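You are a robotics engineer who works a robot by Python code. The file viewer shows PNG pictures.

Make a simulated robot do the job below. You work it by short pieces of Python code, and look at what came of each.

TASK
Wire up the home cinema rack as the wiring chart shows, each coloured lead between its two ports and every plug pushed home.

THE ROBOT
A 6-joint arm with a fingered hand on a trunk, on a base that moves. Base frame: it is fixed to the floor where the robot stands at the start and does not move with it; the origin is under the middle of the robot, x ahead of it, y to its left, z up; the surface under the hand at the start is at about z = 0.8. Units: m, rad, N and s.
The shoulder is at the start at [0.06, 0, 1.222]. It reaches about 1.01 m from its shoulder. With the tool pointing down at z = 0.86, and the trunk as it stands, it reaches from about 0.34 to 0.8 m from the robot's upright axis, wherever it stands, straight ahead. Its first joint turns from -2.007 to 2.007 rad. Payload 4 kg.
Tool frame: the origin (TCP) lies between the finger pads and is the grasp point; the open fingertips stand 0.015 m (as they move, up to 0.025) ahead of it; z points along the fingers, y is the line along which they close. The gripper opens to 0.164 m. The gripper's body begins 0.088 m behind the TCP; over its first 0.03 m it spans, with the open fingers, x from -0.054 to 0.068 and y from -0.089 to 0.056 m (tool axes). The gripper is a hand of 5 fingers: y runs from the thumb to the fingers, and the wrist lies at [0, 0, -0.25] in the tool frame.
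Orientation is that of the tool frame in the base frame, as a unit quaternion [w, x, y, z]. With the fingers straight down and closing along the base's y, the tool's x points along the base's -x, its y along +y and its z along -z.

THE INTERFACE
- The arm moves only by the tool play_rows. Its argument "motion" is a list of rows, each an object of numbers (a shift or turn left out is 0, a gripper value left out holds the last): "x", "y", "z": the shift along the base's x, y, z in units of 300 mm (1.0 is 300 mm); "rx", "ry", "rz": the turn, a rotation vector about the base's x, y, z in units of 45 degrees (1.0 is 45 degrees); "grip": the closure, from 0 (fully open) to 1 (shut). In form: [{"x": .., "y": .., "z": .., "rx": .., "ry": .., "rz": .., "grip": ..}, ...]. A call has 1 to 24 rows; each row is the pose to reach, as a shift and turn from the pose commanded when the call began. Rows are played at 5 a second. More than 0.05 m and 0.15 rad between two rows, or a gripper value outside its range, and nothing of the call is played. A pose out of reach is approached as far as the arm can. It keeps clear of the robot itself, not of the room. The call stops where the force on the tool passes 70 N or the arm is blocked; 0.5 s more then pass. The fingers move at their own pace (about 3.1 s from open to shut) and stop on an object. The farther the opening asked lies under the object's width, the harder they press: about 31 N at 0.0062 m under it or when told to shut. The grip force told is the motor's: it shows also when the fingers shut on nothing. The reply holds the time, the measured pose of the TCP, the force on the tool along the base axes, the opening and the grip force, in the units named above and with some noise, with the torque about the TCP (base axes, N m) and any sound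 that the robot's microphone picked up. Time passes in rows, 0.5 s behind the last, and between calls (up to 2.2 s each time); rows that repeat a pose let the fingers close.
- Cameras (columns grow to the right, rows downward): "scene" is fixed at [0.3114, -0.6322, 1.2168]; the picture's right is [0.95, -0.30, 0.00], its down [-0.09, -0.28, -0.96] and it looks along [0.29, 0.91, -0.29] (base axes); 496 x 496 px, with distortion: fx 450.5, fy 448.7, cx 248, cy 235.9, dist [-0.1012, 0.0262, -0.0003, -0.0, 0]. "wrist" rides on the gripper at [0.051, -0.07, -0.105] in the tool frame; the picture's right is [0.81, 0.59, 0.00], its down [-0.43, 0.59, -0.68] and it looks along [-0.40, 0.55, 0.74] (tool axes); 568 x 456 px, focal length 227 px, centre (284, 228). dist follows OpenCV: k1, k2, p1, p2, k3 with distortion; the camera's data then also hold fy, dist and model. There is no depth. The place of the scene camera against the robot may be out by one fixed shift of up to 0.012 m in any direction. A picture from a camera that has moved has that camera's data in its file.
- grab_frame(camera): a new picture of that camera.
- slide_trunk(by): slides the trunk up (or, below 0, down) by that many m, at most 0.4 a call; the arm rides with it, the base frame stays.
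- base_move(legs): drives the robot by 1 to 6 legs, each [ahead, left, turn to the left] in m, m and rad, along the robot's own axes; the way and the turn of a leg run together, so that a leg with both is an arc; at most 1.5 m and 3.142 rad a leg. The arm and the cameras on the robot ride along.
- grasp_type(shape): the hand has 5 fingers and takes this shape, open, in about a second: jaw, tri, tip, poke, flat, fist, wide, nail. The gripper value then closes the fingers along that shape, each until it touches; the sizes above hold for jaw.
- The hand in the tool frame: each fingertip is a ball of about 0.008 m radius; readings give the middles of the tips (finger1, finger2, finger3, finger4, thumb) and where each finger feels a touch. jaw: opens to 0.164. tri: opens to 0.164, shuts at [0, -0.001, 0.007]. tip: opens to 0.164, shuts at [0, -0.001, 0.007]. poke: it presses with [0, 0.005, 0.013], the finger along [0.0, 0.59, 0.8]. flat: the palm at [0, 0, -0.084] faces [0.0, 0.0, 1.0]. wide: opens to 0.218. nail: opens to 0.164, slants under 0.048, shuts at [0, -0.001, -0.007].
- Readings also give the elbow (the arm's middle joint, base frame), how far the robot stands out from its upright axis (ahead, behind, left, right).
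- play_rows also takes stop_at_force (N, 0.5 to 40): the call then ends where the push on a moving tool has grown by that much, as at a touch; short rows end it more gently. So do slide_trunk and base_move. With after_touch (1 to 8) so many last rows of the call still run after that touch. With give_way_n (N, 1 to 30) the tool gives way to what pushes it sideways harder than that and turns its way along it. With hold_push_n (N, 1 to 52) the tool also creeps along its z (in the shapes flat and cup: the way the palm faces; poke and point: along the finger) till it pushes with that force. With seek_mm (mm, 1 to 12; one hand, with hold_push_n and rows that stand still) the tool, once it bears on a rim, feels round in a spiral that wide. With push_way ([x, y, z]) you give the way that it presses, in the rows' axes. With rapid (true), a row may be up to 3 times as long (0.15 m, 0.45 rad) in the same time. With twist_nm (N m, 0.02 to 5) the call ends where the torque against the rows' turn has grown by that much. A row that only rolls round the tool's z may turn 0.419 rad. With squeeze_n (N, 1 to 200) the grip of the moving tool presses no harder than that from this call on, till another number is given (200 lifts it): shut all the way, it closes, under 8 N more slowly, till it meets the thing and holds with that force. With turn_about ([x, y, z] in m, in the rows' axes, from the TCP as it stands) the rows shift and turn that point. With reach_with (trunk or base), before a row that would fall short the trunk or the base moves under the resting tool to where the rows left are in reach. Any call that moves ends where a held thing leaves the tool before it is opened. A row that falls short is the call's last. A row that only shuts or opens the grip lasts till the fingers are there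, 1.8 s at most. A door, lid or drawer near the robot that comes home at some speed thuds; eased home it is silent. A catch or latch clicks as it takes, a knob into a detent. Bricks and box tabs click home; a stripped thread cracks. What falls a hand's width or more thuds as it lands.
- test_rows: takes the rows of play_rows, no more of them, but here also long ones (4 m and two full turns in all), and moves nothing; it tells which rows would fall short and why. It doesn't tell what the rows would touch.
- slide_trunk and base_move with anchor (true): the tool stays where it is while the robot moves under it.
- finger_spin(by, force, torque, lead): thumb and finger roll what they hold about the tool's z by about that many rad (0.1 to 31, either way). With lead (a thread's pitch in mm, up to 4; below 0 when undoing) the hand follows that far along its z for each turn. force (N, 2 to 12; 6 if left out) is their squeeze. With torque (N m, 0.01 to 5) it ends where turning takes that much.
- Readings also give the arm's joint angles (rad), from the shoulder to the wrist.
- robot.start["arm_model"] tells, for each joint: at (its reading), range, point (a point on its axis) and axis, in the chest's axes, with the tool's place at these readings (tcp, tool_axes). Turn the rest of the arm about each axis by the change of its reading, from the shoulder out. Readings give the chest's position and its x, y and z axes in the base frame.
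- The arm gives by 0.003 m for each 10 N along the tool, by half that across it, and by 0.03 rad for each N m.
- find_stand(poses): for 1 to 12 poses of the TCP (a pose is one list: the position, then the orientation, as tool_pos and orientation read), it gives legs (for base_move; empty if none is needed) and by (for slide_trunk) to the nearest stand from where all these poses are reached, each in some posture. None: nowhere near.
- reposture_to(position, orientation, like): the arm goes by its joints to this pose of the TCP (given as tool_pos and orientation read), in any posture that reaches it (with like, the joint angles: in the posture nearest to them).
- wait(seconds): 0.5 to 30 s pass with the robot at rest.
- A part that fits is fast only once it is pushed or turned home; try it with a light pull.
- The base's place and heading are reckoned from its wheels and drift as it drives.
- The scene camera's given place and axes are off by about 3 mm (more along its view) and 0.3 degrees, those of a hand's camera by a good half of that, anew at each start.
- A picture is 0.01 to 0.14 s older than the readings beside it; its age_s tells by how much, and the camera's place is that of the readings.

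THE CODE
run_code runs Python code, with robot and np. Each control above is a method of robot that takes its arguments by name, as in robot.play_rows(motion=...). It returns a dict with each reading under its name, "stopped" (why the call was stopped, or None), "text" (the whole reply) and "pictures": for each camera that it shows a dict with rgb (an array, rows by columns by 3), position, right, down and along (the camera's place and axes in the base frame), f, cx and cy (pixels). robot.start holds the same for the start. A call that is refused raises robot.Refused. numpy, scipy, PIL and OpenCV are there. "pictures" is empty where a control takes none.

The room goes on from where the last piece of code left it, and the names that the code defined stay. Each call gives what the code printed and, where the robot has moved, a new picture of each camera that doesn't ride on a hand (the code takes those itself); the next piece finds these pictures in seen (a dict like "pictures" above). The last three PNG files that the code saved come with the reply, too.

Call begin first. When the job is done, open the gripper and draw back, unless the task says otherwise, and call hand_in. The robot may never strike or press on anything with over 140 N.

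Request:
begin()

```text
The code runs in /workdir/runs/start0.
time: 0.0
tool_pos: [0.3399, 0.2669, 1.2404]
orientation: [0.0, 0.0, 1.0, 0.0]
force: [-0.7, 0.8, 0.6]
moment: [-0.01, -0.02, -0.02]
opening: 0.164
grip_force: 0.1
shape: jaw
fingertips: [[0.0851, -0.0273, 0.0072], [0.0528, 0.0727, 0.0069], [-0.0521, 0.0738, 0.0059], [-0.0851, -0.0279, 0.0067], [0.0001, -0.0904, 0.0068]]
joint angles: [-0.759, -0.145, 0.0, 2.023, 0.0, 1.264, -0.81]
elbow: [0.0528, -0.0066, 1.5789]
trunk travel left (down, up): [-0.75, 0.24]
robot x, y, heading: [0.0024, 0.0012, 0.0]
stands out: [0.436, 0.308, 0.351, 0.308]
chest position: [0.0002, 0.0011, 1.2221]
chest axes: [[1.0, 0.0, -0.0003], [0.0, 1.0, -0.0015], [0.0003, 0.0015, 1.0]]
at 0 s; pictures: scene
```

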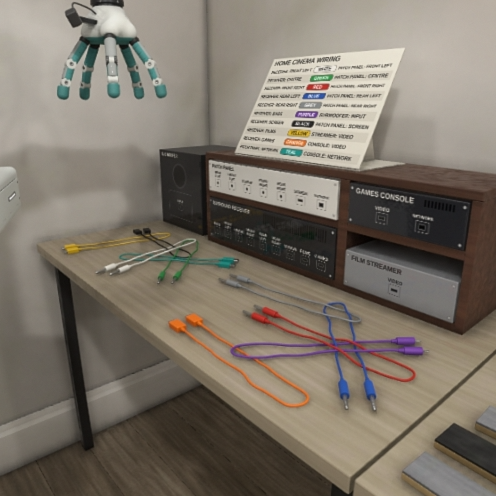

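```python
import json
from PIL import Image
import cv2
s=robot.start
for k,v in s.items():
    if k not in('pictures','text'): print(k,v)
for c,p in s['pictures'].items():
    print(c,{k:v for k,v in p.items() if k!='rgb'})
r=robot.grab_frame(camera='wrist')
print(r['text'])
p=r['pictures']['wrist']
print({k:v for k,v in p.items() if k!='rgb'})
Image.fromarray(p['rgb']).resize((1136,912),Image.LANCZOS).save('w.png')
Image.fromarray(s['pictures']['scene']['rgb']).resize((1488,1488),Image.LANCZOS).save('s.png')
```

```text
stopped None
time 0.0
tool_pos [0.3399, 0.2669, 1.2404]
orientation [0.0, 0.0, 1.0, 0.0]
force [-0.7, 0.8, 0.6]
moment [-0.01, -0.02, -0.02]
opening 0.164
grip_force 0.1
shape jaw
fingertips [[0.0851, -0.0273, 0.0072], [0.0528, 0.0727, 0.0069], [-0.0521, 0.0738, 0.0059], [-0.0851, -0.0279, 0.0067], [0.0001, -0.0904, 0.0068]]
joint angles [-0.759, -0.145, 0.0, 2.023, 0.0, 1.264, -0.81]
elbow [0.0528, -0.0066, 1.5789]
trunk travel left (down, up) [-0.75, 0.24]
robot x, y, heading [0.0024, 0.0012, 0.0]
stands out [0.436, 0.308, 0.351, 0.308]
chest position [0.0002, 0.0011, 1.2221]
chest axes [[1.0, 0.0, -0.0003], [0.0, 1.0, -0.0015], [0.0003, 0.0015, 1.0]]
arm_model {'at': [-0.75922, -0.14486, 0.0, 2.02284, -0.00087, 1.26275, -0.81053], 'range': [[-1.95477, 1.95477], [-0.31416, 2.70526], [0.0, 0.0], [0.03491, 2.56563], [-2.86234, 2.86234], [-1.41372, 1.41372], [-3.00197, 3.00197]], 'point': [[0.0596, -0.0017, -0.0997], [0.0596, -0.0018, 0.0003], [0.0485, -0.0125, 0.105], [0.0505, -0.0108, 0.355], [0.1485, 0.0822, 0.3532], [0.3386, 0.2626, 0.2704], [0.3387, 0.2627, 0.2004]], 'axis': [[0.0003, 0.0015, -1.0], [-0.6883, 0.7254, 0.0009], [0.0, 0.0, 0.0], [-0.6883, 0.7254, 0.0009], [0.6915, 0.6565, -0.3012], [-0.6885, 0.7252, 0.0001], [0.0014, 0.0014, -1.0]], 'slides':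 [False, False, False, False, False, False, False], 'tcp': [0.339, 0.263, 0.0204], 'tool_axes': [[-1.0, 0.0008, -0.0014], [0.0008, 1.0, 0.0014], [0.0014, 0.0014, -1.0]]}
scene {'position': array([ 0.3114, -0.6322,  1.2168]), 'right': array([ 0.9544, -0.2986,  0.    ]), 'down': array([-0.0861, -0.2751, -0.9575]), 'along': array([ 0.286 ,  0.9138, -0.2883]), 'f': 450.5, 'cx': 248.0, 'cy': 235.9, 'fy': 448.7, 'dist': array([-0.1012,  0.0262, -0.0003, -0.    ,  0.    ]), 'model': 'radial', 'age_s': 0.095}
wrist {'position': array([0.2883, 0.1975, 1.3462]), 'right': array([-0.8083,  0.5888, -0.0012]), 'down': array([0.4328, 0.5958, 0.6765]), 'along': array([ 0.399 ,  0.5464, -0.7363]), 'f': 227.4, 'cx': 284.0, 'cy': 228.0, 'age_s': 0.042}
taken
{'position': array([0.2883, 0.1975, 1.3462]), 'right': array([-0.8083,  0.5888, -0.0012]), 'down': array([0.4328, 0.5958, 0.6765]), 'along': array([ 0.399 ,  0.5464, -0.7363]), 'f': 227.4, 'cx': 284.0, 'cy': 228.0, 'age_s': 0.042}
at 0 s; pictures: w.png, s.png
```

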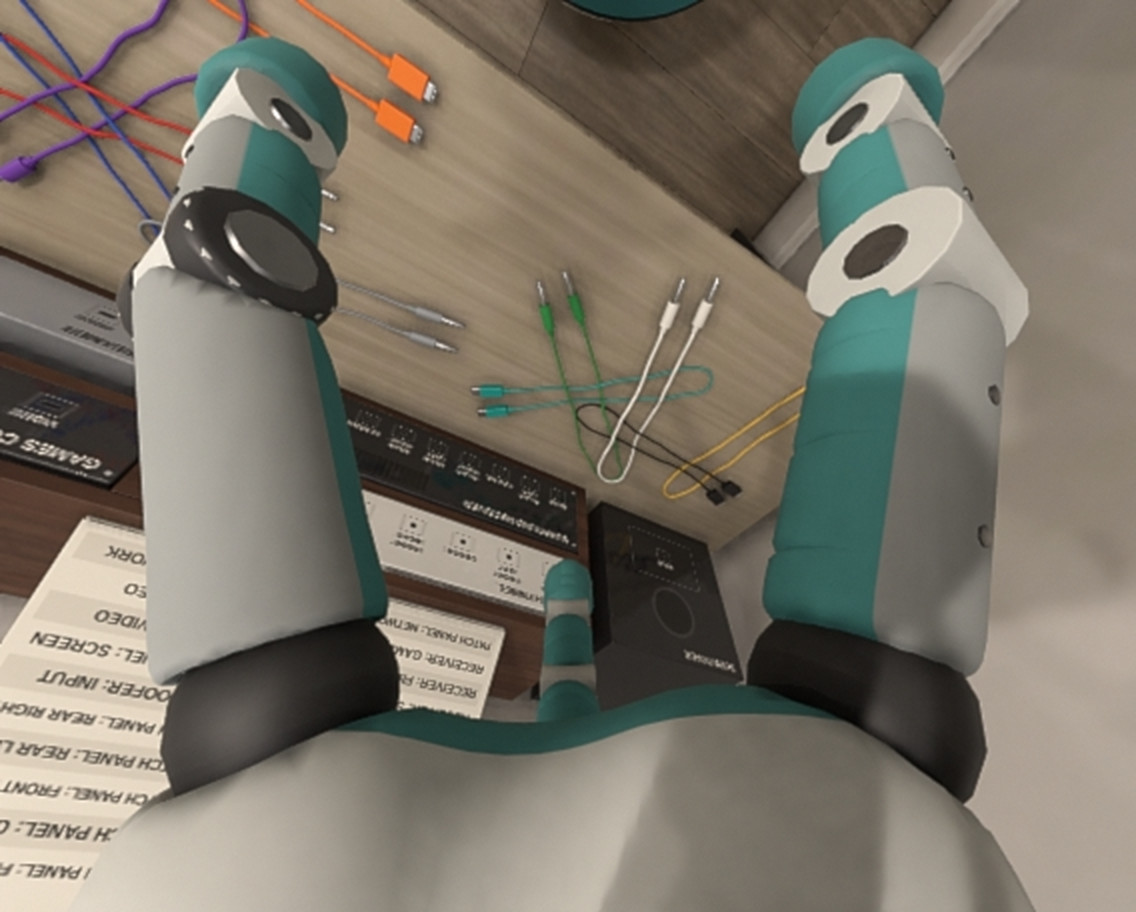

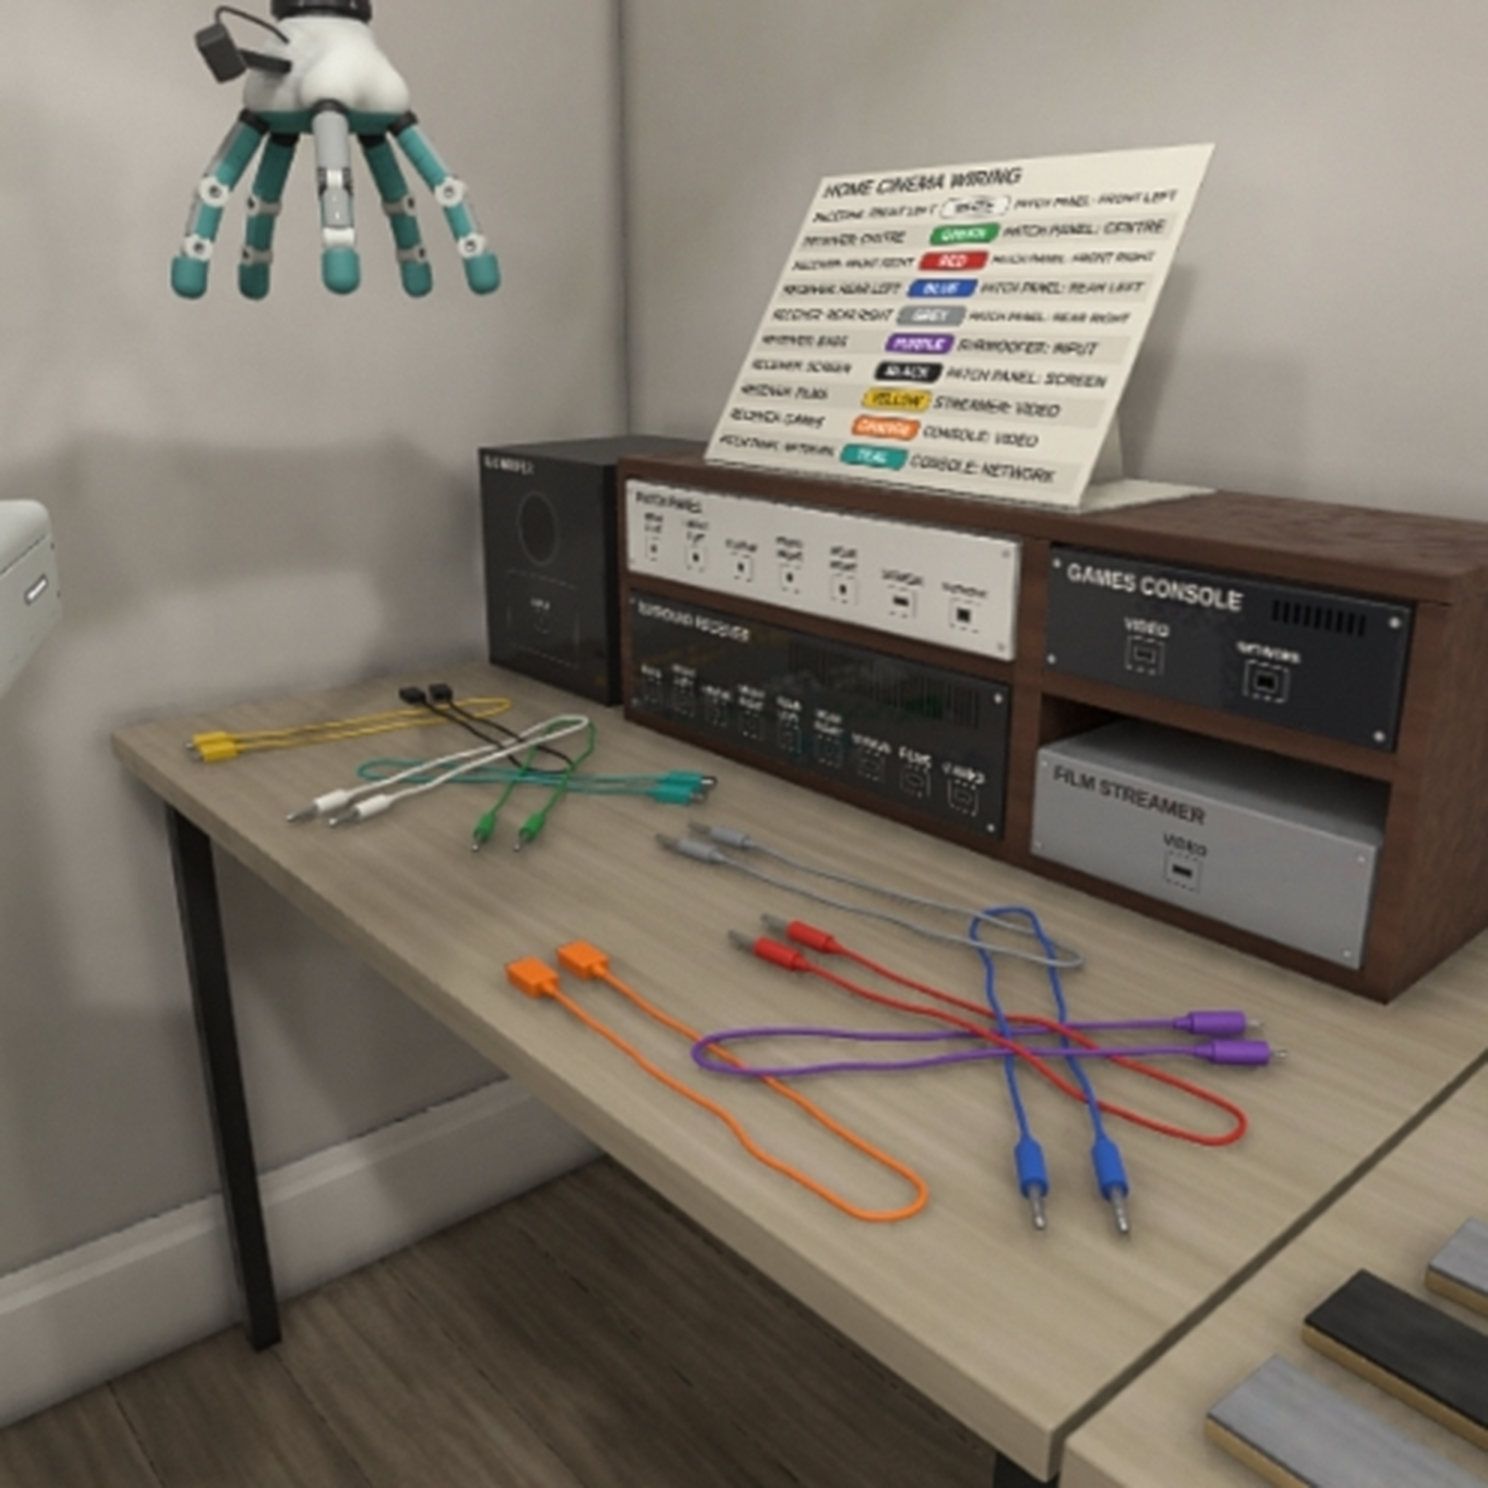

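```python
from scipy.spatial.transform import Rotation as Ro
np.set_printoptions(precision=4,suppress=True,linewidth=150)
def ray(p,u,v):
    x=(u-p['cx'])/p['f']; y=(v-p['cy'])/p.get('fy',p['f'])
    if 'dist' in p:
        K=np.array([[p['f'],0,p['cx']],[0,p['fy'],p['cy']],[0,0,1]])
        x,y=cv2.undistortPoints(np.array([[[u,v]]],float),K,np.array(p['dist'],float))[0,0]
    d=x*np.array(p['right'])+y*np.array(p['down'])+np.array(p['along'])
    return np.array(p['position']),d/np.linalg.norm(d)
def onz(p,u,v,z=0.8):
    o,d=ray(p,u,v); return o+d*(z-o[2])/d[2]
def onplane(p,u,v,p0,n):
    o,d=ray(p,u,v); return o+d*np.dot(np.array(p0)-o,n)/np.dot(d,n)
def proj(p,X):
    X=np.atleast_2d(np.array(X,float))-np.array(p['position'])
    c=np.stack([X@p['right'],X@p['down'],X@p['along']],1)
    x=c[:,0]/c[:,2];y=c[:,1]/c[:,2]
    if 'dist' in p:
        k1,k2,p1,p2,k3=p['dist'];r2=x*x+y*y;g=1+k1*r2+k2*r2**2+k3*r2**3
        x,y=x*g+2*p1*x*y+p2*(r2+2*x*x),y*g+p1*(r2+2*y*y)+2*p2*x*y
    return np.stack([p['cx']+p['f']*x,p['cy']+p.get('fy',p['f'])*y],1).squeeze()
def tri(obs):
    A=np.zeros((3,3));b=np.zeros(3)
    for p,u,v in obs:
        o,d=ray(p,u,v);M=np.eye(3)-np.outer(d,d);A+=M;b+=M@o
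    X=np.linalg.solve(A,b)
    return X,[np.round(proj(p,X)-[u,v],1) for p,u,v in obs]
S0=robot.start['pictures']['scene'];W0=p
for n,(u,v) in dict(tablecornerL=(112,735),tablecornerR=(1055,1440),rackL=(625,718),rackR=(1388,1001),subL=(490,664),subR=(612,705),rackback=(1487,930),orange1=(530,975),orange2=(582,958),blue1=(1030,1165),purple=(1240,1050),yellow=(215,748),black=(412,693),white=(335,800),green=(484,828),teal=(680,782),grey=(700,850),red=(778,955)).items():
    print(n,onz(S0,u/3,v/3))
```

```text
tablecornerL [0.0787 0.7888 0.8   ]
tablecornerR [ 0.5455 -0.2861  0.8   ]
rackL [0.5951 0.6902 0.8   ]
rackR [ 0.92   -0.0471  0.8   ]
subL [0.4877 0.955  0.8   ]
subR [0.5921 0.741  0.8   ]
rackback [1.0619 0.0109 0.8   ]
orange1 [0.4128 0.1553 0.8   ]
orange2 [0.4496 0.1691 0.8   ]
blue1 [ 0.6222 -0.1241  0.8   ]
purple [ 0.7936 -0.065   0.8   ]
yellow [0.1853 0.7124 0.8   ]
black [0.388  0.8541 0.8   ]
white [0.2977 0.5267 0.8   ]
green [0.4159 0.4222 0.8   ]
teal [0.5997 0.4829 0.8   ]
grey [0.5743 0.3245 0.8   ]
red [0.5752 0.1349 0.8   ]
at 0 s; pictures: none, as the robot has not moved
```

```python
def tips(r): return np.array(r['fingertips'])
ims=[]
for sh in ['tri','tip','nail','jaw']:
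    r=robot.grasp_type(shape=sh)
    print(sh,0,r['opening'],tips(r).round(3).tolist())
    for g in [0.6,0.8,0.9]:
        r=robot.play_rows(motion=[{'grip':g}]*3)
        print(sh,g,r['opening'],tips(r).round(3).tolist(),r['time'])
    w=robot.grab_frame(camera='wrist')['pictures']['wrist']['rgb']
    sc=robot.grab_frame(camera='scene')['pictures']['scene']['rgb']
    ims.append(np.hstack([w,cv2.resize(sc[0:114,40:182],(568,456),interpolation=cv2.INTER_CUBIC)]))
Image.fromarray(np.vstack(ims[:2])).save('a.png');Image.fromarray(np.vstack(ims[2:])).save('b.png')
print(r['text'])
```

```text
tri 0 0.164 [[0.111, -0.036, -0.01], [0.053, 0.073, 0.007], [-0.052, 0.074, 0.006], [-0.112, -0.036, -0.011], [0.0, -0.09, 0.007]]
tri 0.6 0.0661 [[0.113, -0.036, -0.01], [0.023, 0.033, 0.006], [-0.022, 0.032, 0.006], [-0.114, -0.036, -0.011], [-0.0, -0.04, 0.006]] 4.3
tri 0.8 0.0314 [[0.114, -0.037, -0.012], [0.014, 0.019, 0.007], [-0.014, 0.019, 0.007], [-0.113, -0.037, -0.011], [0.0, -0.024, 0.008]] 6.4
tri 0.9 0.0151 [[0.112, -0.036, -0.01], [0.01, 0.013, 0.007], [-0.01, 0.013, 0.007], [-0.112, -0.036, -0.009], [-0.0, -0.016, 0.007]] 7.5
tip 0 0.1563 [[0.113, -0.037, -0.011], [0.051, 0.071, 0.008], [-0.051, 0.071, 0.008], [-0.113, -0.037, -0.011], [0.0, -0.089, 0.007]]
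tip 0.6 0.0649 [[0.113, -0.036, -0.011], [0.024, 0.033, 0.007], [-0.024, 0.032, 0.007], [-0.113, -0.036, -0.011], [0.0, -0.041, 0.007]] 11.1
tip 0.8 0.0328 [[0.114, -0.037, -0.011], [0.014, 0.02, 0.006], [-0.014, 0.02, 0.006], [-0.113, -0.037, -0.01], [-0.001, -0.025, 0.007]] 12.9
tip 0.9 0.0158 [[0.111, -0.037, -0.011], [0.009, 0.012, 0.006], [-0.009, 0.013, 0.005], [-0.112, -0.037, -0.011], [-0.001, -0.016, 0.007]] 14.5
nail 0 0.1556 [[0.112, -0.037, -0.011], [0.052, 0.069, 0.006], [-0.051, 0.07, 0.006], [-0.113, -0.037, -0.011], [0.001, -0.089, 0.007]]
nail 0.6 0.0661 [[0.113, -0.035, -0.011], [0.023, 0.032, 0.002], [-0.023, 0.032, 0.002], [-0.114, -0.036, -0.01], [-0.0, -0.04, 0.003]] 18.2
nail 0.8 0.0325 [[0.113, -0.037, -0.012], [0.014, 0.02, -0.008], [-0.015, 0.019, -0.009], [-0.113, -0.038, -0.013], [-0.0, -0.025, -0.007]] 20.1
nail 0.9 0.0165 [[0.108, -0.036, -0.008], [0.01, 0.013, -0.008], [-0.009, 0.013, -0.007], [-0.109, -0.036, -0.008], [-0.0, -0.016, -0.007]] 21.5
jaw 0 0.1588 [[0.085, -0.028, 0.006], [0.052, 0.07, 0.008], [-0.052, 0.071, 0.008], [-0.084, -0.029, 0.006], [-0.0, -0.089, 0.006]]
jaw 0.6 0.0639 [[0.038, -0.013, 0.007], [0.024, 0.032, 0.007], [-0.024, 0.032, 0.006], [-0.038, -0.014, 0.007], [0.0, -0.042, 0.007]] 25.2
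jaw 0.8 0.0314 [[0.023, -0.006, 0.007], [0.014, 0.02, 0.006], [-0.014, 0.019, 0.007], [-0.023, -0.007, 0.007], [0.0, -0.024, 0.007]] 26.8
jaw 0.9 0.0157 [[0.016, -0.005, 0.007], [0.009, 0.014, 0.007], [-0.01, 0.013, 0.008], [-0.016, -0.005, 0.008], [0.0, -0.016, 0.007]] 28.0
time: 28.0
tool_pos: [0.3397, 0.2656, 1.2416]
orientation: [0.0, 0.0, 1.0, 0.0]
force: [-0.2, 1.0, 0.6]
mean force: [-0.14, 0.06, -0.01]
moment: [-0.01, 0.01, 0.03]
opening: 0.0157
grip_force: 0.1
shape: jaw
fingertips: [[0.0155, -0.0046, 0.0066], [0.0088, 0.014, 0.0069], [-0.0103, 0.0133, 0.0077], [-0.0158, -0.0048, 0.0078], [0.0004, -0.0162, 0.0068]]
joint angles: [-0.757, -0.148, 0.0, 2.025, -0.002, 1.265, -0.812]
elbow: [0.0515, -0.0105, 1.5769]
joints allow a turn about the tool's z of: [3.665, -2.094]
trunk travel left (down, up): [-0.75, 0.24]
robot x, y, heading: [0.0024, 0.0012, 0.0]
stands out: [0.399, 0.308, 0.321, 0.308]
chest position: [0.0002, 0.0011, 1.2221]
chest axes: [[1.0, 0.0, -0.0003], [0.0, 1.0, -0.0015], [0.0003, 0.0015, 1.0]]
at 28 s; pictures: scene, a.png, b.png
```

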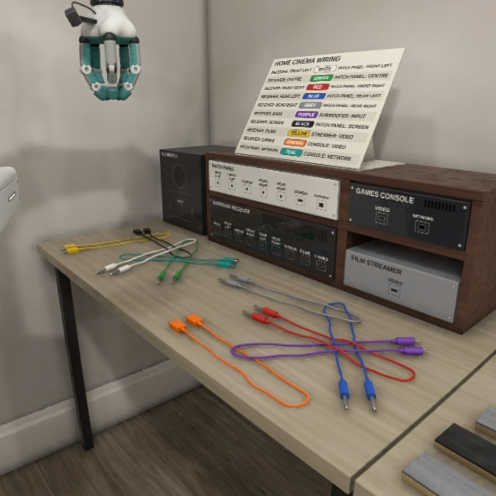

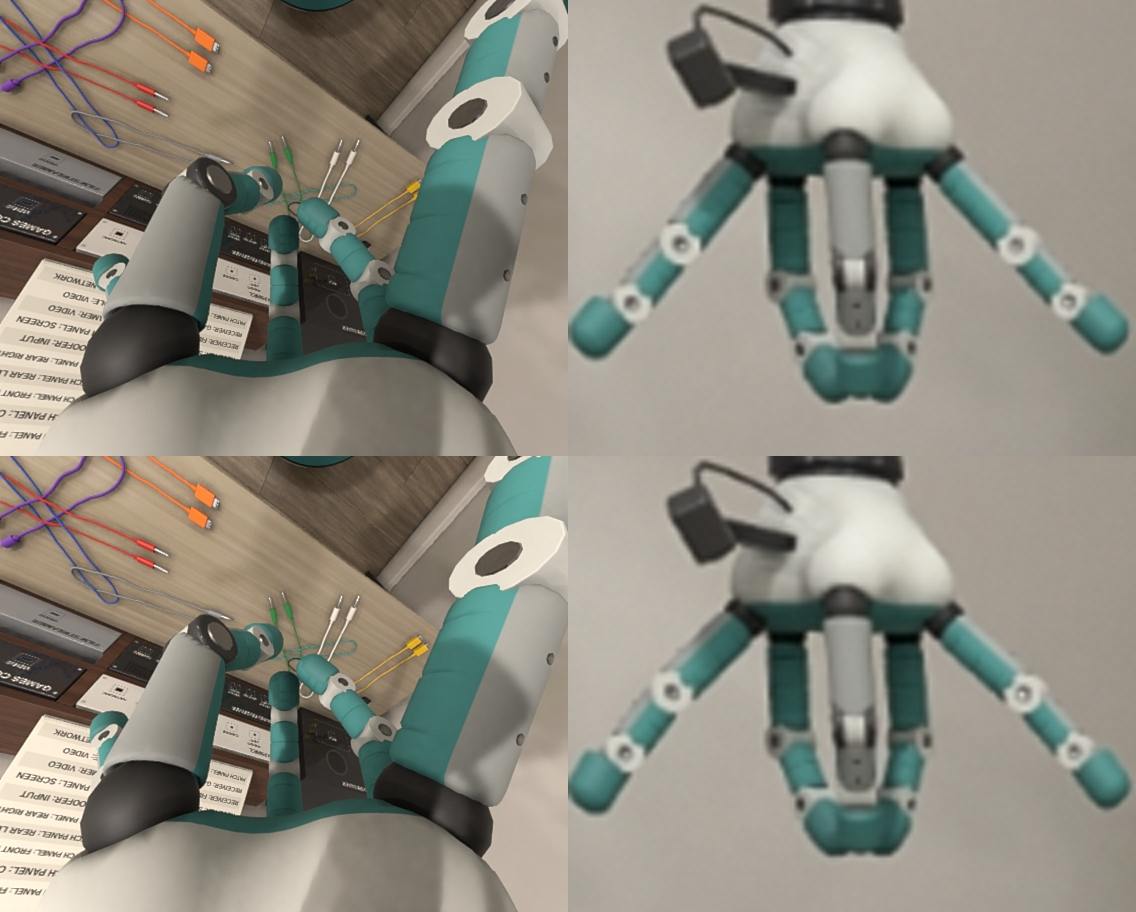

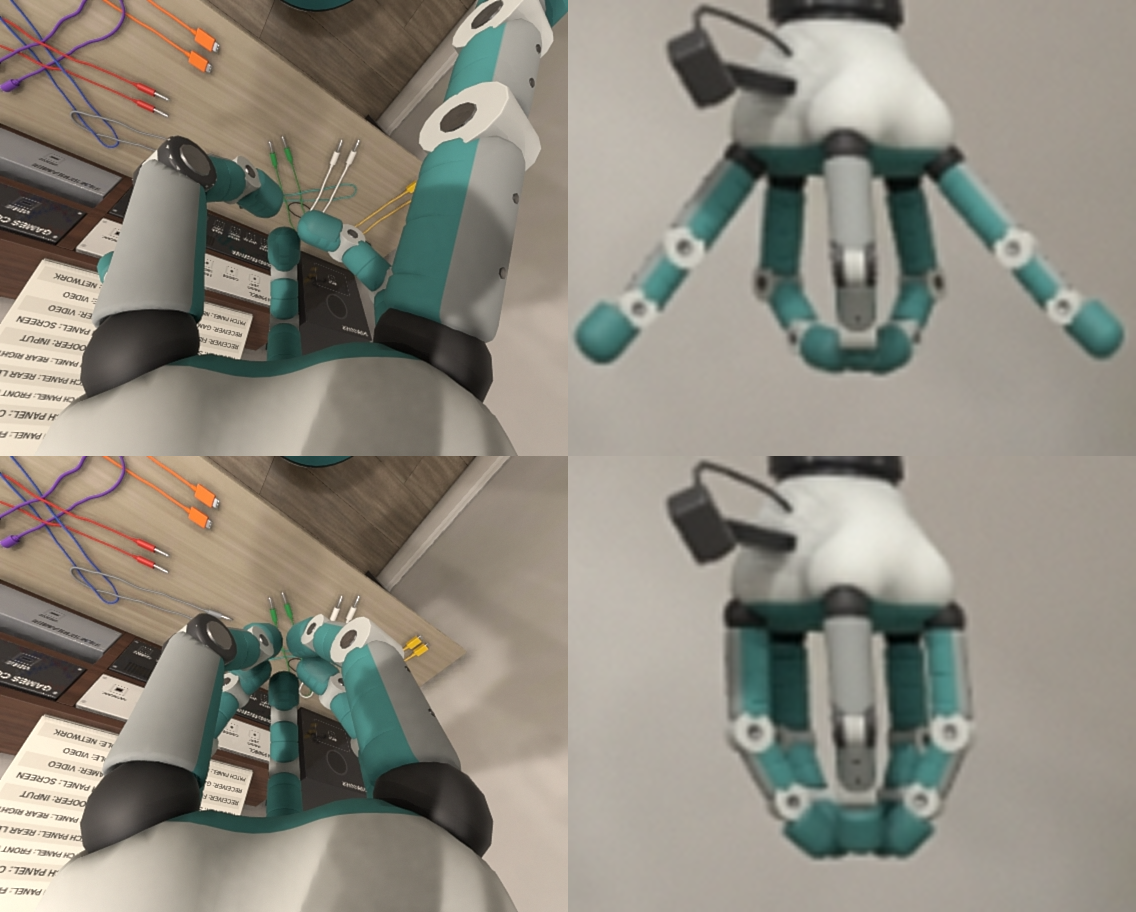

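```python
ims=[]
for sh in ['poke','flat','fist','wide']:
    r=robot.grasp_type(shape=sh)
    r=robot.wait(seconds=1.5)
    print(sh,0,r['opening'],tips(r).round(3).tolist())
    w=robot.grab_frame(camera='wrist')['pictures']['wrist']['rgb']
    sc=robot.grab_frame(camera='scene')['pictures']['scene']['rgb']
    ims.append(np.hstack([w,cv2.resize(sc[0:114,40:182],(568,456),interpolation=cv2.INTER_CUBIC)]))
    for g in [0.5,0.85]:
        r=robot.play_rows(motion=[{'grip':g}]*3)
        print(sh,g,r['opening'],tips(r).round(3).tolist(),r['time'])
Image.fromarray(np.vstack(ims[:2])).save('a.png');Image.fromarray(np.vstack(ims[2:])).save('b.png')
```

```text
poke 0 0.0 [[0.025, -0.008, -0.032], [0.017, 0.022, -0.033], [-0.016, 0.022, -0.032], [-0.027, -0.009, -0.031], [-0.001, -0.0, 0.008]]
poke 0.5 0.0 [[0.025, -0.008, -0.032], [0.017, 0.022, -0.033], [-0.016, 0.022, -0.032], [-0.027, -0.009, -0.031], [-0.001, -0.0, 0.008]] 36.7
poke 0.85 0.0 [[0.025, -0.008, -0.032], [0.017, 0.022, -0.033], [-0.016, 0.022, -0.032], [-0.027, -0.009, -0.031], [-0.001, -0.0, 0.008]] 42.3
flat 0 0.1583 [[0.025, -0.003, 0.015], [0.013, 0.021, 0.016], [-0.013, 0.022, 0.016], [-0.026, -0.002, 0.014], [-0.0, 0.026, -0.01]]
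flat 0.5 0.1583 [[0.025, -0.003, 0.015], [0.013, 0.021, 0.016], [-0.013, 0.022, 0.016], [-0.026, -0.002, 0.014], [-0.0, 0.026, -0.01]] 50.3
flat 0.85 0.1583 [[0.025, -0.003, 0.015], [0.013, 0.021, 0.016], [-0.013, 0.022, 0.016], [-0.026, -0.002, 0.014], [-0.0, 0.026, -0.01]] 55.9
fist 0 0.0 [[-0.017, -0.008, -0.037], [-0.006, -0.014, -0.017], [0.005, -0.004, -0.008], [-0.003, 0.004, 0.001], [-0.0, 0.029, -0.043]]
fist 0.5 0.0 [[-0.018, -0.007, -0.038], [-0.007, -0.014, -0.019], [0.005, -0.006, -0.008], [-0.002, 0.004, 0.0], [0.0, 0.029, -0.046]] 64.2
fist 0.85 0.0 [[-0.018, -0.007, -0.039], [-0.007, -0.014, -0.019], [0.005, -0.006, -0.008], [-0.003, 0.003, -0.0], [0.0, 0.029, -0.047]] 70.1
wide 0 0.216 [[0.11, -0.036, -0.009], [0.069, 0.094, -0.01], [-0.07, 0.096, -0.011], [-0.113, -0.036, -0.011], [-0.0, -0.117, -0.013]]
wide 0.5 0.1091 [[0.059, -0.019, 0.008], [0.036, 0.05, 0.007], [-0.035, 0.05, 0.007], [-0.059, -0.019, 0.007], [0.0, -0.063, 0.007]] 75.4
wide 0.85 0.0325 [[0.023, -0.008, 0.005], [0.014, 0.02, 0.008], [-0.014, 0.02, 0.008], [-0.023, -0.008, 0.007], [-0.0, -0.024, 0.007]] 77.4
at 77 s; pictures: scene, a.png, b.png
```

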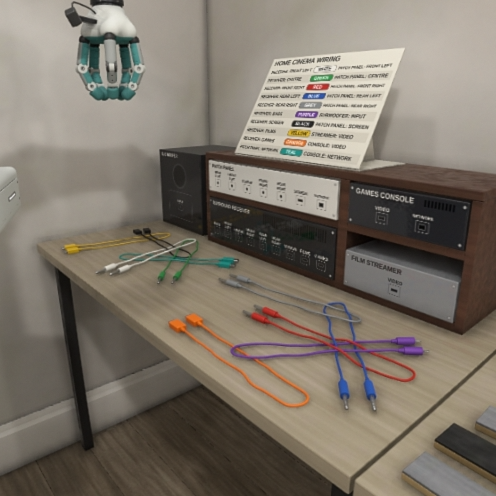

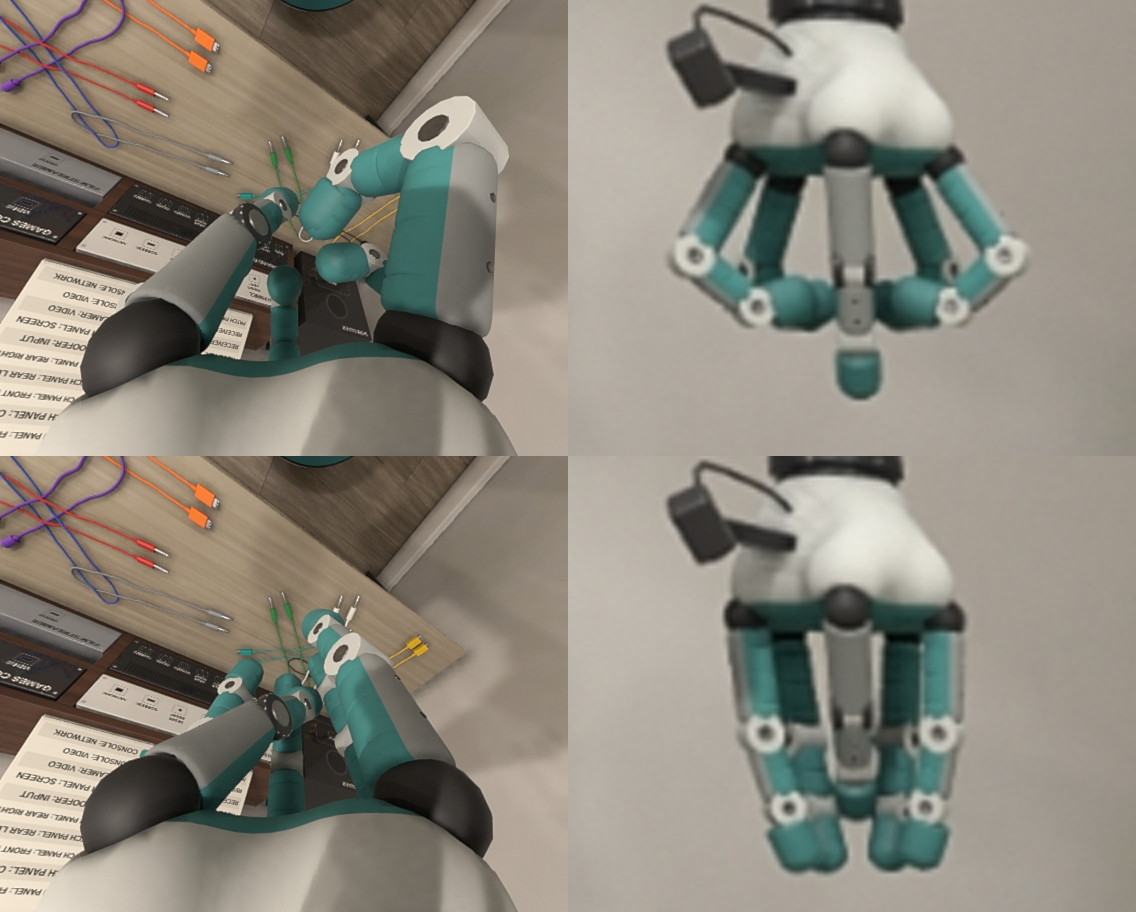

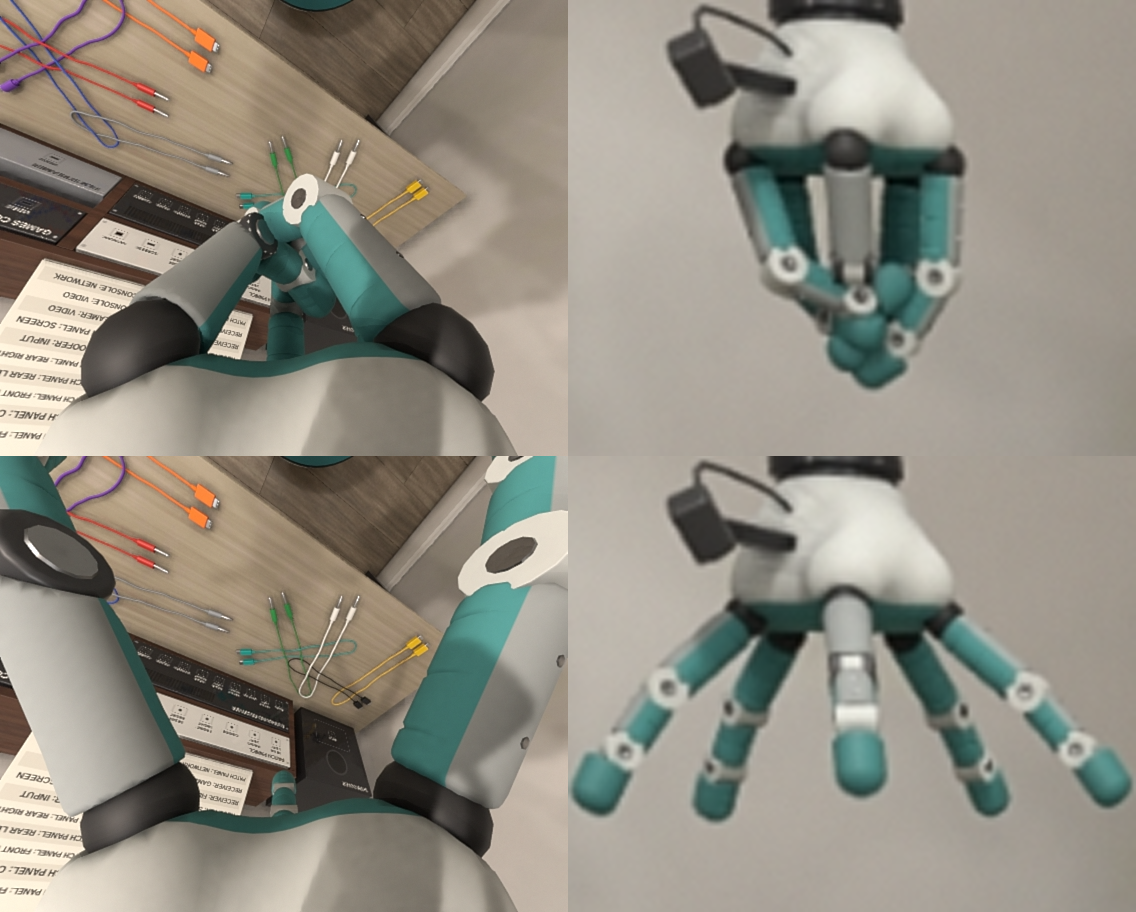

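```python
lib=r'''
import numpy as np, cv2, time
from PIL import Image, ImageDraw
from scipy.spatial.transform import Rotation as Ro
from scipy.optimize import least_squares
class G: pass
g=G(); g.last=None; g.log=[]
PSI=0.415
def setpsi(p):
    global PSI,EA,EB,EZ,RR
    PSI=p; EA=np.array([np.cos(p),np.sin(p),0]); EB=np.array([-np.sin(p),np.cos(p),0]); EZ=np.array([0,0,1.]); RR=np.stack([EA,EB,EZ],1)
setpsi(PSI)
def W(a,b=None,z=None):
    v=np.array(a,float) if b is None else np.array([a,b,z],float)
    return v@RR.T
def K(X): return np.array(X)@RR
def q2R(q): return Ro.from_quat([q[1],q[2],q[3],q[0]]).as_matrix()
def R2q(R):
    q=Ro.from_matrix(R).as_quat(); return [float(q[3]),float(q[0]),float(q[1]),float(q[2])]
def rot(v): return Ro.from_rotvec(v).as_matrix()
def rv(R): return Ro.from_matrix(R).as_rotvec()
def upd(r):
    if 'tool_pos' in r: g.last=r
    return r
def pose(r=None):
    r=r or g.last
    return np.array(r['tool_pos'],float),q2R(r['orientation'])
AM=robot.start['arm_model']
def fk(q):
    p=np.array(AM['tcp']);R=np.array(AM['tool_axes']).T
    for i in [6,5,4,3,1,0]:
        ax=np.array(AM['axis'][i]);ax=ax/np.linalg.norm(ax);c=np.array(AM['point'][i])
        M=rot(ax*(q[i]-AM['at'][i])); p=c+M@(p-c); R=M@R
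    return p,R
IDX=[0,1,3,4,5,6]
LO=np.array([AM['range'][i][0] for i in IDX]);HI=np.array([AM['range'][i][1] for i in IDX])
def chest(r=None):
    r=r or g.last
    return np.array(r['chest position']),np.array(r['chest axes']).T
def ik(p,R,q0=None,ch=None):
    c,C=ch or chest()
    pl=C.T@(p-c);Rl=C.T@R
    q0=np.array(g.last['joint angles'] if q0 is None else q0,float)
    def f(x):
        q=np.zeros(7);q[IDX]=x;a,A=fk(q)
        return np.r_[a-pl,0.25*rv(A@Rl.T)]
    s=least_squares(f,np.clip(q0[IDX],LO+1e-3,HI-1e-3),bounds=(LO,HI),xtol=1e-6,ftol=1e-8,max_nfev=60)
    q=np.zeros(7);q[IDX]=s.x
    return q,np.linalg.norm(s.fun)
def rows_to(p0,R0,p1,R1,step=0.035,astep=0.12,nmin=1):
    d=p1-p0;w=rv(R1@R0.T)
    n=int(max(nmin,np.ceil(np.linalg.norm(d)/step),np.ceil(np.linalg.norm(w)/astep)))
    return [(p0+d*(i+1)/n,rot(w*(i+1)/n)@R0) for i in range(n)]
def mkrow(p0,R0,p,R,grip=None):
    d=(p-p0)/0.3;w=rv(R@R0.T)/(np.pi/4)
    o=dict(x=float(d[0]),y=float(d[1]),z=float(d[2]),rx=float(w[0]),ry=float(w[1]),rz=float(w[2]))
    if grip is not None:o['grip']=float(grip)
    return o
def sync():
    g.p,g.R=pose()
def play(path,grip=None,**kw):
    r=None
    while path:
        n=min(24,len(path))
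        while n>1 and sum(np.linalg.norm(rv(path[i][1]@(path[i-1][1] if i else g.R).T)) for i in range(n))>2.8: n-=1
        part,path=path[:n],path[n:]
        r=upd(robot.play_rows(motion=[mkrow(g.p,g.R,p,R,grip) for p,R in part],**kw))
        g.p,g.R=part[-1]
        pm,Rm=pose()
        if r['stopped'] or 'hold_push_n' in kw or 'give_way_n' in kw or np.linalg.norm(pm-g.p)>0.012 or np.linalg.norm(rv(Rm@g.R.T))>0.06:
            if not r['stopped'] and 'hold_push_n' not in kw and 'give_way_n' not in kw: print('OFF',pm-g.p,rv(Rm@g.R.T),r['text'][:300])
            sync()
            if r['stopped']: print('STOP:',r['stopped'])
            if path: return r
    return r
def goto(p=None,R=None,grip=None,step=0.035,astep=0.12,nmin=1,hold=0,**kw):
    p=g.p if p is None else np.array(p,float); R=g.R if R is None else R
    return play(rows_to(g.p,g.R,p,R,step,astep,nmin)+[(p,R)]*hold,grip,**kw)
def rel(a=0,b=0,z=0,**kw): return goto(g.p+W(a,b,z),**kw)
def test(p,R):
    return robot.test_rows(motion=[mkrow(g.p,g.R,np.array(p),R)])['text']
def setgrip(v,n=2,**kw): return play([(g.p,g.R)]*n,v,**kw)
def shape(s): return upd(robot.grasp_type(shape=s))
def cam(c='wrist'): return robot.grab_frame(camera=c)['pictures'][c]
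def show(p,name='w.png',s=2,box=None,gam=1.0):
    im=p['rgb'] if isinstance(p,dict) else p
    if box is not None: im=im[max(0,box[1]):box[3],max(0,box[0]):box[2]]
    if gam!=1: im=(255*(im/255.)**gam).astype(np.uint8)
    Image.fromarray(im).resize((int(im.shape[1]*s),int(im.shape[0]*s)),Image.BICUBIC).save(name)
def st(r=None):
    r=r or g.last;p,R=pose(r)
    print('t',r['time'],'abz',K(p),'F',K(r.get('mean force',r['force'])).round(1),'open',r['opening'],'gf',r['grip_force'],'q',r['joint angles'])
RD=np.array([[-1.,0,0],[0,1,0],[0,0,-1]])
def Rt(yaw,tilt,phi):
    """tool pointing down, tilted by tilt toward heading yaw (rack frame, deg); tool direction phi (deg from tool x) faces that heading"""
    f=np.radians(phi);Rz=rot([0,0,f-np.pi])
    return rot([0,0,PSI+np.radians(yaw)])@rot([0,-np.radians(tilt),0])@Rz@RD
def trunk(by):
    r=upd(robot.slide_trunk(by=float(by)));sync();return r
'''
open('lib.py','w').write(lib);exec(lib)
upd(robot.play_rows(motion=[{'grip':0}]*2));sync();st()
R=Rt(0,0,126);print(K(R@np.array([np.cos(np.radians(126)),np.sin(np.radians(126)),0])),K(Rt(0,30,126)[:,2]))
print(fk(g.last['joint angles'])[0]+chest()[0],g.p)
r=upd(robot.base_move(legs=[[0,0,0.415]]));sync();print(r['text'])
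```

```text
t 80.8 abz [0.418  0.1061 1.2417] F [ 0.1 -0.   0.1] open 0.2171 gf 0.0 q [-0.757, -0.148, 0.0, 2.025, -0.002, 1.265, -0.812]
[1. 0. 0.] [ 0.5   -0.    -0.866]
[0.339  0.2624 1.2428] [0.3397 0.2656 1.2417]
time: 82.5
tool_pos: [0.2064, 0.3779, 1.2421]
orientation: [0.0, -0.201, 0.98, -0.002]
force: [0.1, 0.0, -0.1]
moment: [0.02, 0.0, 0.01]
opening: 0.2171
grip_force: 0.0
shape: wide
fingertips: [[0.1122, -0.0359, -0.0116], [0.0691, 0.0949, -0.0105], [-0.0691, 0.0951, -0.0111], [-0.111, -0.0356, -0.0109], [0.0, -0.117, -0.0127]]
joint angles: [-0.757, -0.148, 0.0, 2.025, -0.002, 1.265, -0.812]
elbow: [0.051, 0.0102, 1.578]
trunk travel left (down, up): [-0.75, 0.24]
robot x, y, heading: [0.0018, -0.0013, 0.404]
stands out: [0.464, 0.333, 0.374, 0.314]
chest position: [-0.0008, 0.0012, 1.2218]
chest axes: [[0.9185, 0.3953, -0.0004], [-0.3953, 0.9185, -0.0014], [-0.0002, 0.0015, 1.0]]
at 82 s; pictures: scene
```

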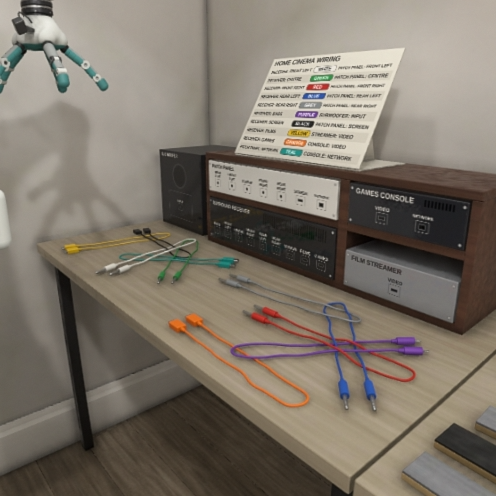

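```python
P=W(0.64,0.08,1.2);R=Rt(0,40,126)
print(ik(P,R)); print(test(P,R))
goto(P,R);st()
c=cam();show(np.ascontiguousarray(c['rgb'][::-1,::-1]),s=2.5)
```

```text
(array([-0.1991,  0.0697,  0.    ,  2.0559, -0.365 ,  0.3479, -0.1369]), np.float64(5.538412329162421e-13))
every row is in reach
fingertips at the last pose, as now bent (base frame): [[0.453, 0.363, 1.146], [0.528, 0.442, 1.231], [0.629, 0.365, 1.283], [0.617, 0.238, 1.231], [0.508, 0.236, 1.148]]
t 85.2 abz [0.6399 0.08   1.1986] F [-0.1  0.5  0.3] open 0.2171 gf 0.2 q [-0.195, 0.066, 0.0, 2.059, -0.344, 0.346, -0.161]
at 85 s; pictures: scene, w.png
```

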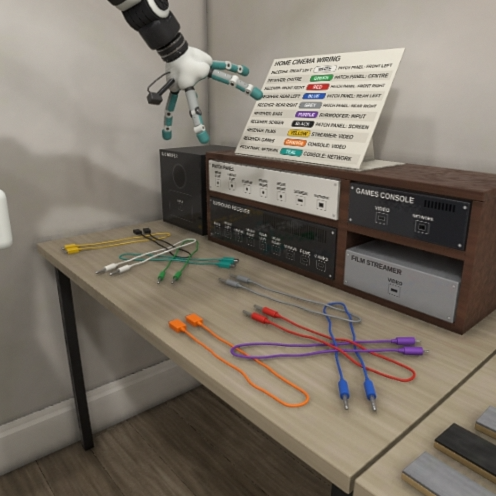

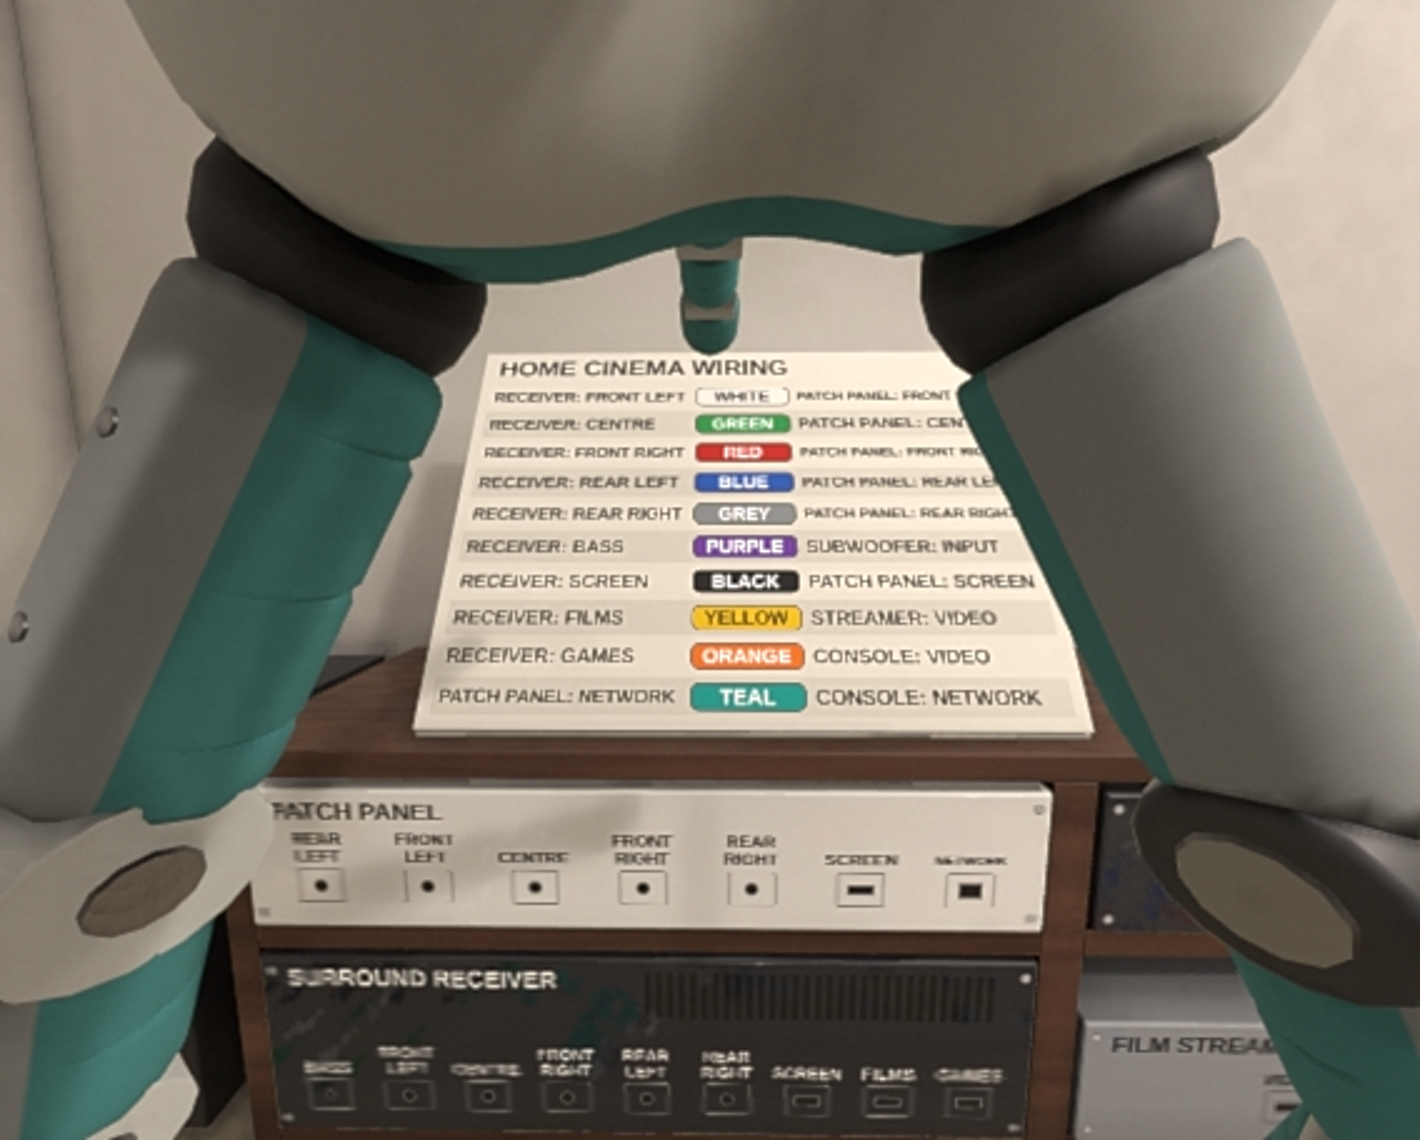

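```python
def camavg(n=3):
    ps=[cam() for _ in range(n)]
    o=dict(ps[-1])
    o['rgb']=np.mean([p['rgb'].astype(float) for p in ps],0).round().astype(np.uint8)
    for k in['position','right','down','along']:o[k]=np.mean([p[k] for p in ps],0)
    M=Ro.from_matrix(np.stack([o['right'],o['down'],o['along']],1)).as_matrix()
    o['right'],o['down'],o['along']=M.T
    o['sd']=np.std([p['position'] for p in ps],0)
    return o
SV=[c]
goto(W(0.66,0.1,1.1),Rt(0,35,126))
for b in [0.25,0.1,-0.05,-0.22]:
    P=W(0.68,b,0.95);R=Rt(0,35,126)
    print(ik(P,R))
    goto(P,R,hold=2);st()
    SV.append(camavg());print(SV[-1]['sd'])
for i,n in zip([1,2,4],'abc'): show(np.ascontiguousarray(SV[i]['rgb'][::-1,::-1]),n+'.png',s=2.5)
```

```text
(array([-0.4937,  0.737 ,  0.    ,  1.7692, -1.2923,  0.2819,  1.0595]), np.float64(2.922341946124621e-13))
t 88.9 abz [0.68   0.2518 0.9499] F [-0.2  0.1 -0.1] open 0.2171 gf 0.2 q [-0.494, 0.731, 0.0, 1.777, -1.302, 0.278, 1.068]
[0. 0. 0.]
(array([-0.2163,  0.6424,  0.    ,  1.9562, -2.0337,  0.1318,  1.5791]), np.float64(7.626098132604141e-09))
t 90.5 abz [0.6809 0.0981 0.9514] F [ 0.1 -0.3  0.3] open 0.2171 gf 0.1 q [-0.211, 0.637, 0.0, 1.96, -2.065, 0.126, 1.602]
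[0. 0. 0.]
(array([ 0.061 ,  0.6275,  0.    ,  1.9682, -2.8623,  0.0479,  2.1763]), np.float64(0.014665019838409038))
OFF [-0.0146  0.0367 -0.0006] [-0.0221  0.0023 -0.0122] time: 91.6
tool_pos: [0.6278, 0.2651, 0.9494]
orientation: [0.237, 0.252, 0.922, 0.177]
force: [0.2, 0.0, 0.1]
moment: [0.02, 0.01, 0.0]
opening: 0.2171
grip_force: 0.0
shape: wide
fingertips: [[0.1122, -0.0359, -0.0116], [0.0691, 0.0949, -0.0105], [-0.0691, 0.0951, -0.0111], [-0.111, -0.0356, -0.01
t 91.6 abz [ 0.6814 -0.0105  0.9494] F [ 0.2 -0.1  0.1] open 0.2171 gf 0.0 q [0.0, 0.628, 0.0, 1.976, -2.892, 0.066, 2.255]
[0. 0. 0.]
(array([ 0.4227,  0.7077,  0.    ,  1.8226, -1.744 , -0.2464,  0.7597]), np.float64(1.2085010389003433e-10))
OFF [-0.0692  0.1639  0.0022] [-0.0435  0.0009 -0.0313] time: 92.3
tool_pos: [0.6418, 0.2367, 0.9522]
orientation: [0.242, 0.258, 0.921, 0.165]
force: [-0.5, -0.5, 0.0]
moment: [0.05, 0.08, -0.04]
opening: 0.2171
grip_force: 0.0
shape: wide
fingertips: [[0.1122, -0.0359, -0.0116], [0.0691, 0.0949, -0.0105], [-0.0691, 0.0951, -0.0111], [-0.111, -0.0356, -
t 92.3 abz [ 0.6828 -0.0422  0.9522] F [-0.7 -0.3  0. ] open 0.2171 gf 0.0 q [0.054, 0.628, 0.0, 1.967, -2.873, 0.051, 2.196]
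[0. 0. 0.]
at 92 s; pictures: scene, a.png, b.png, c.png
```

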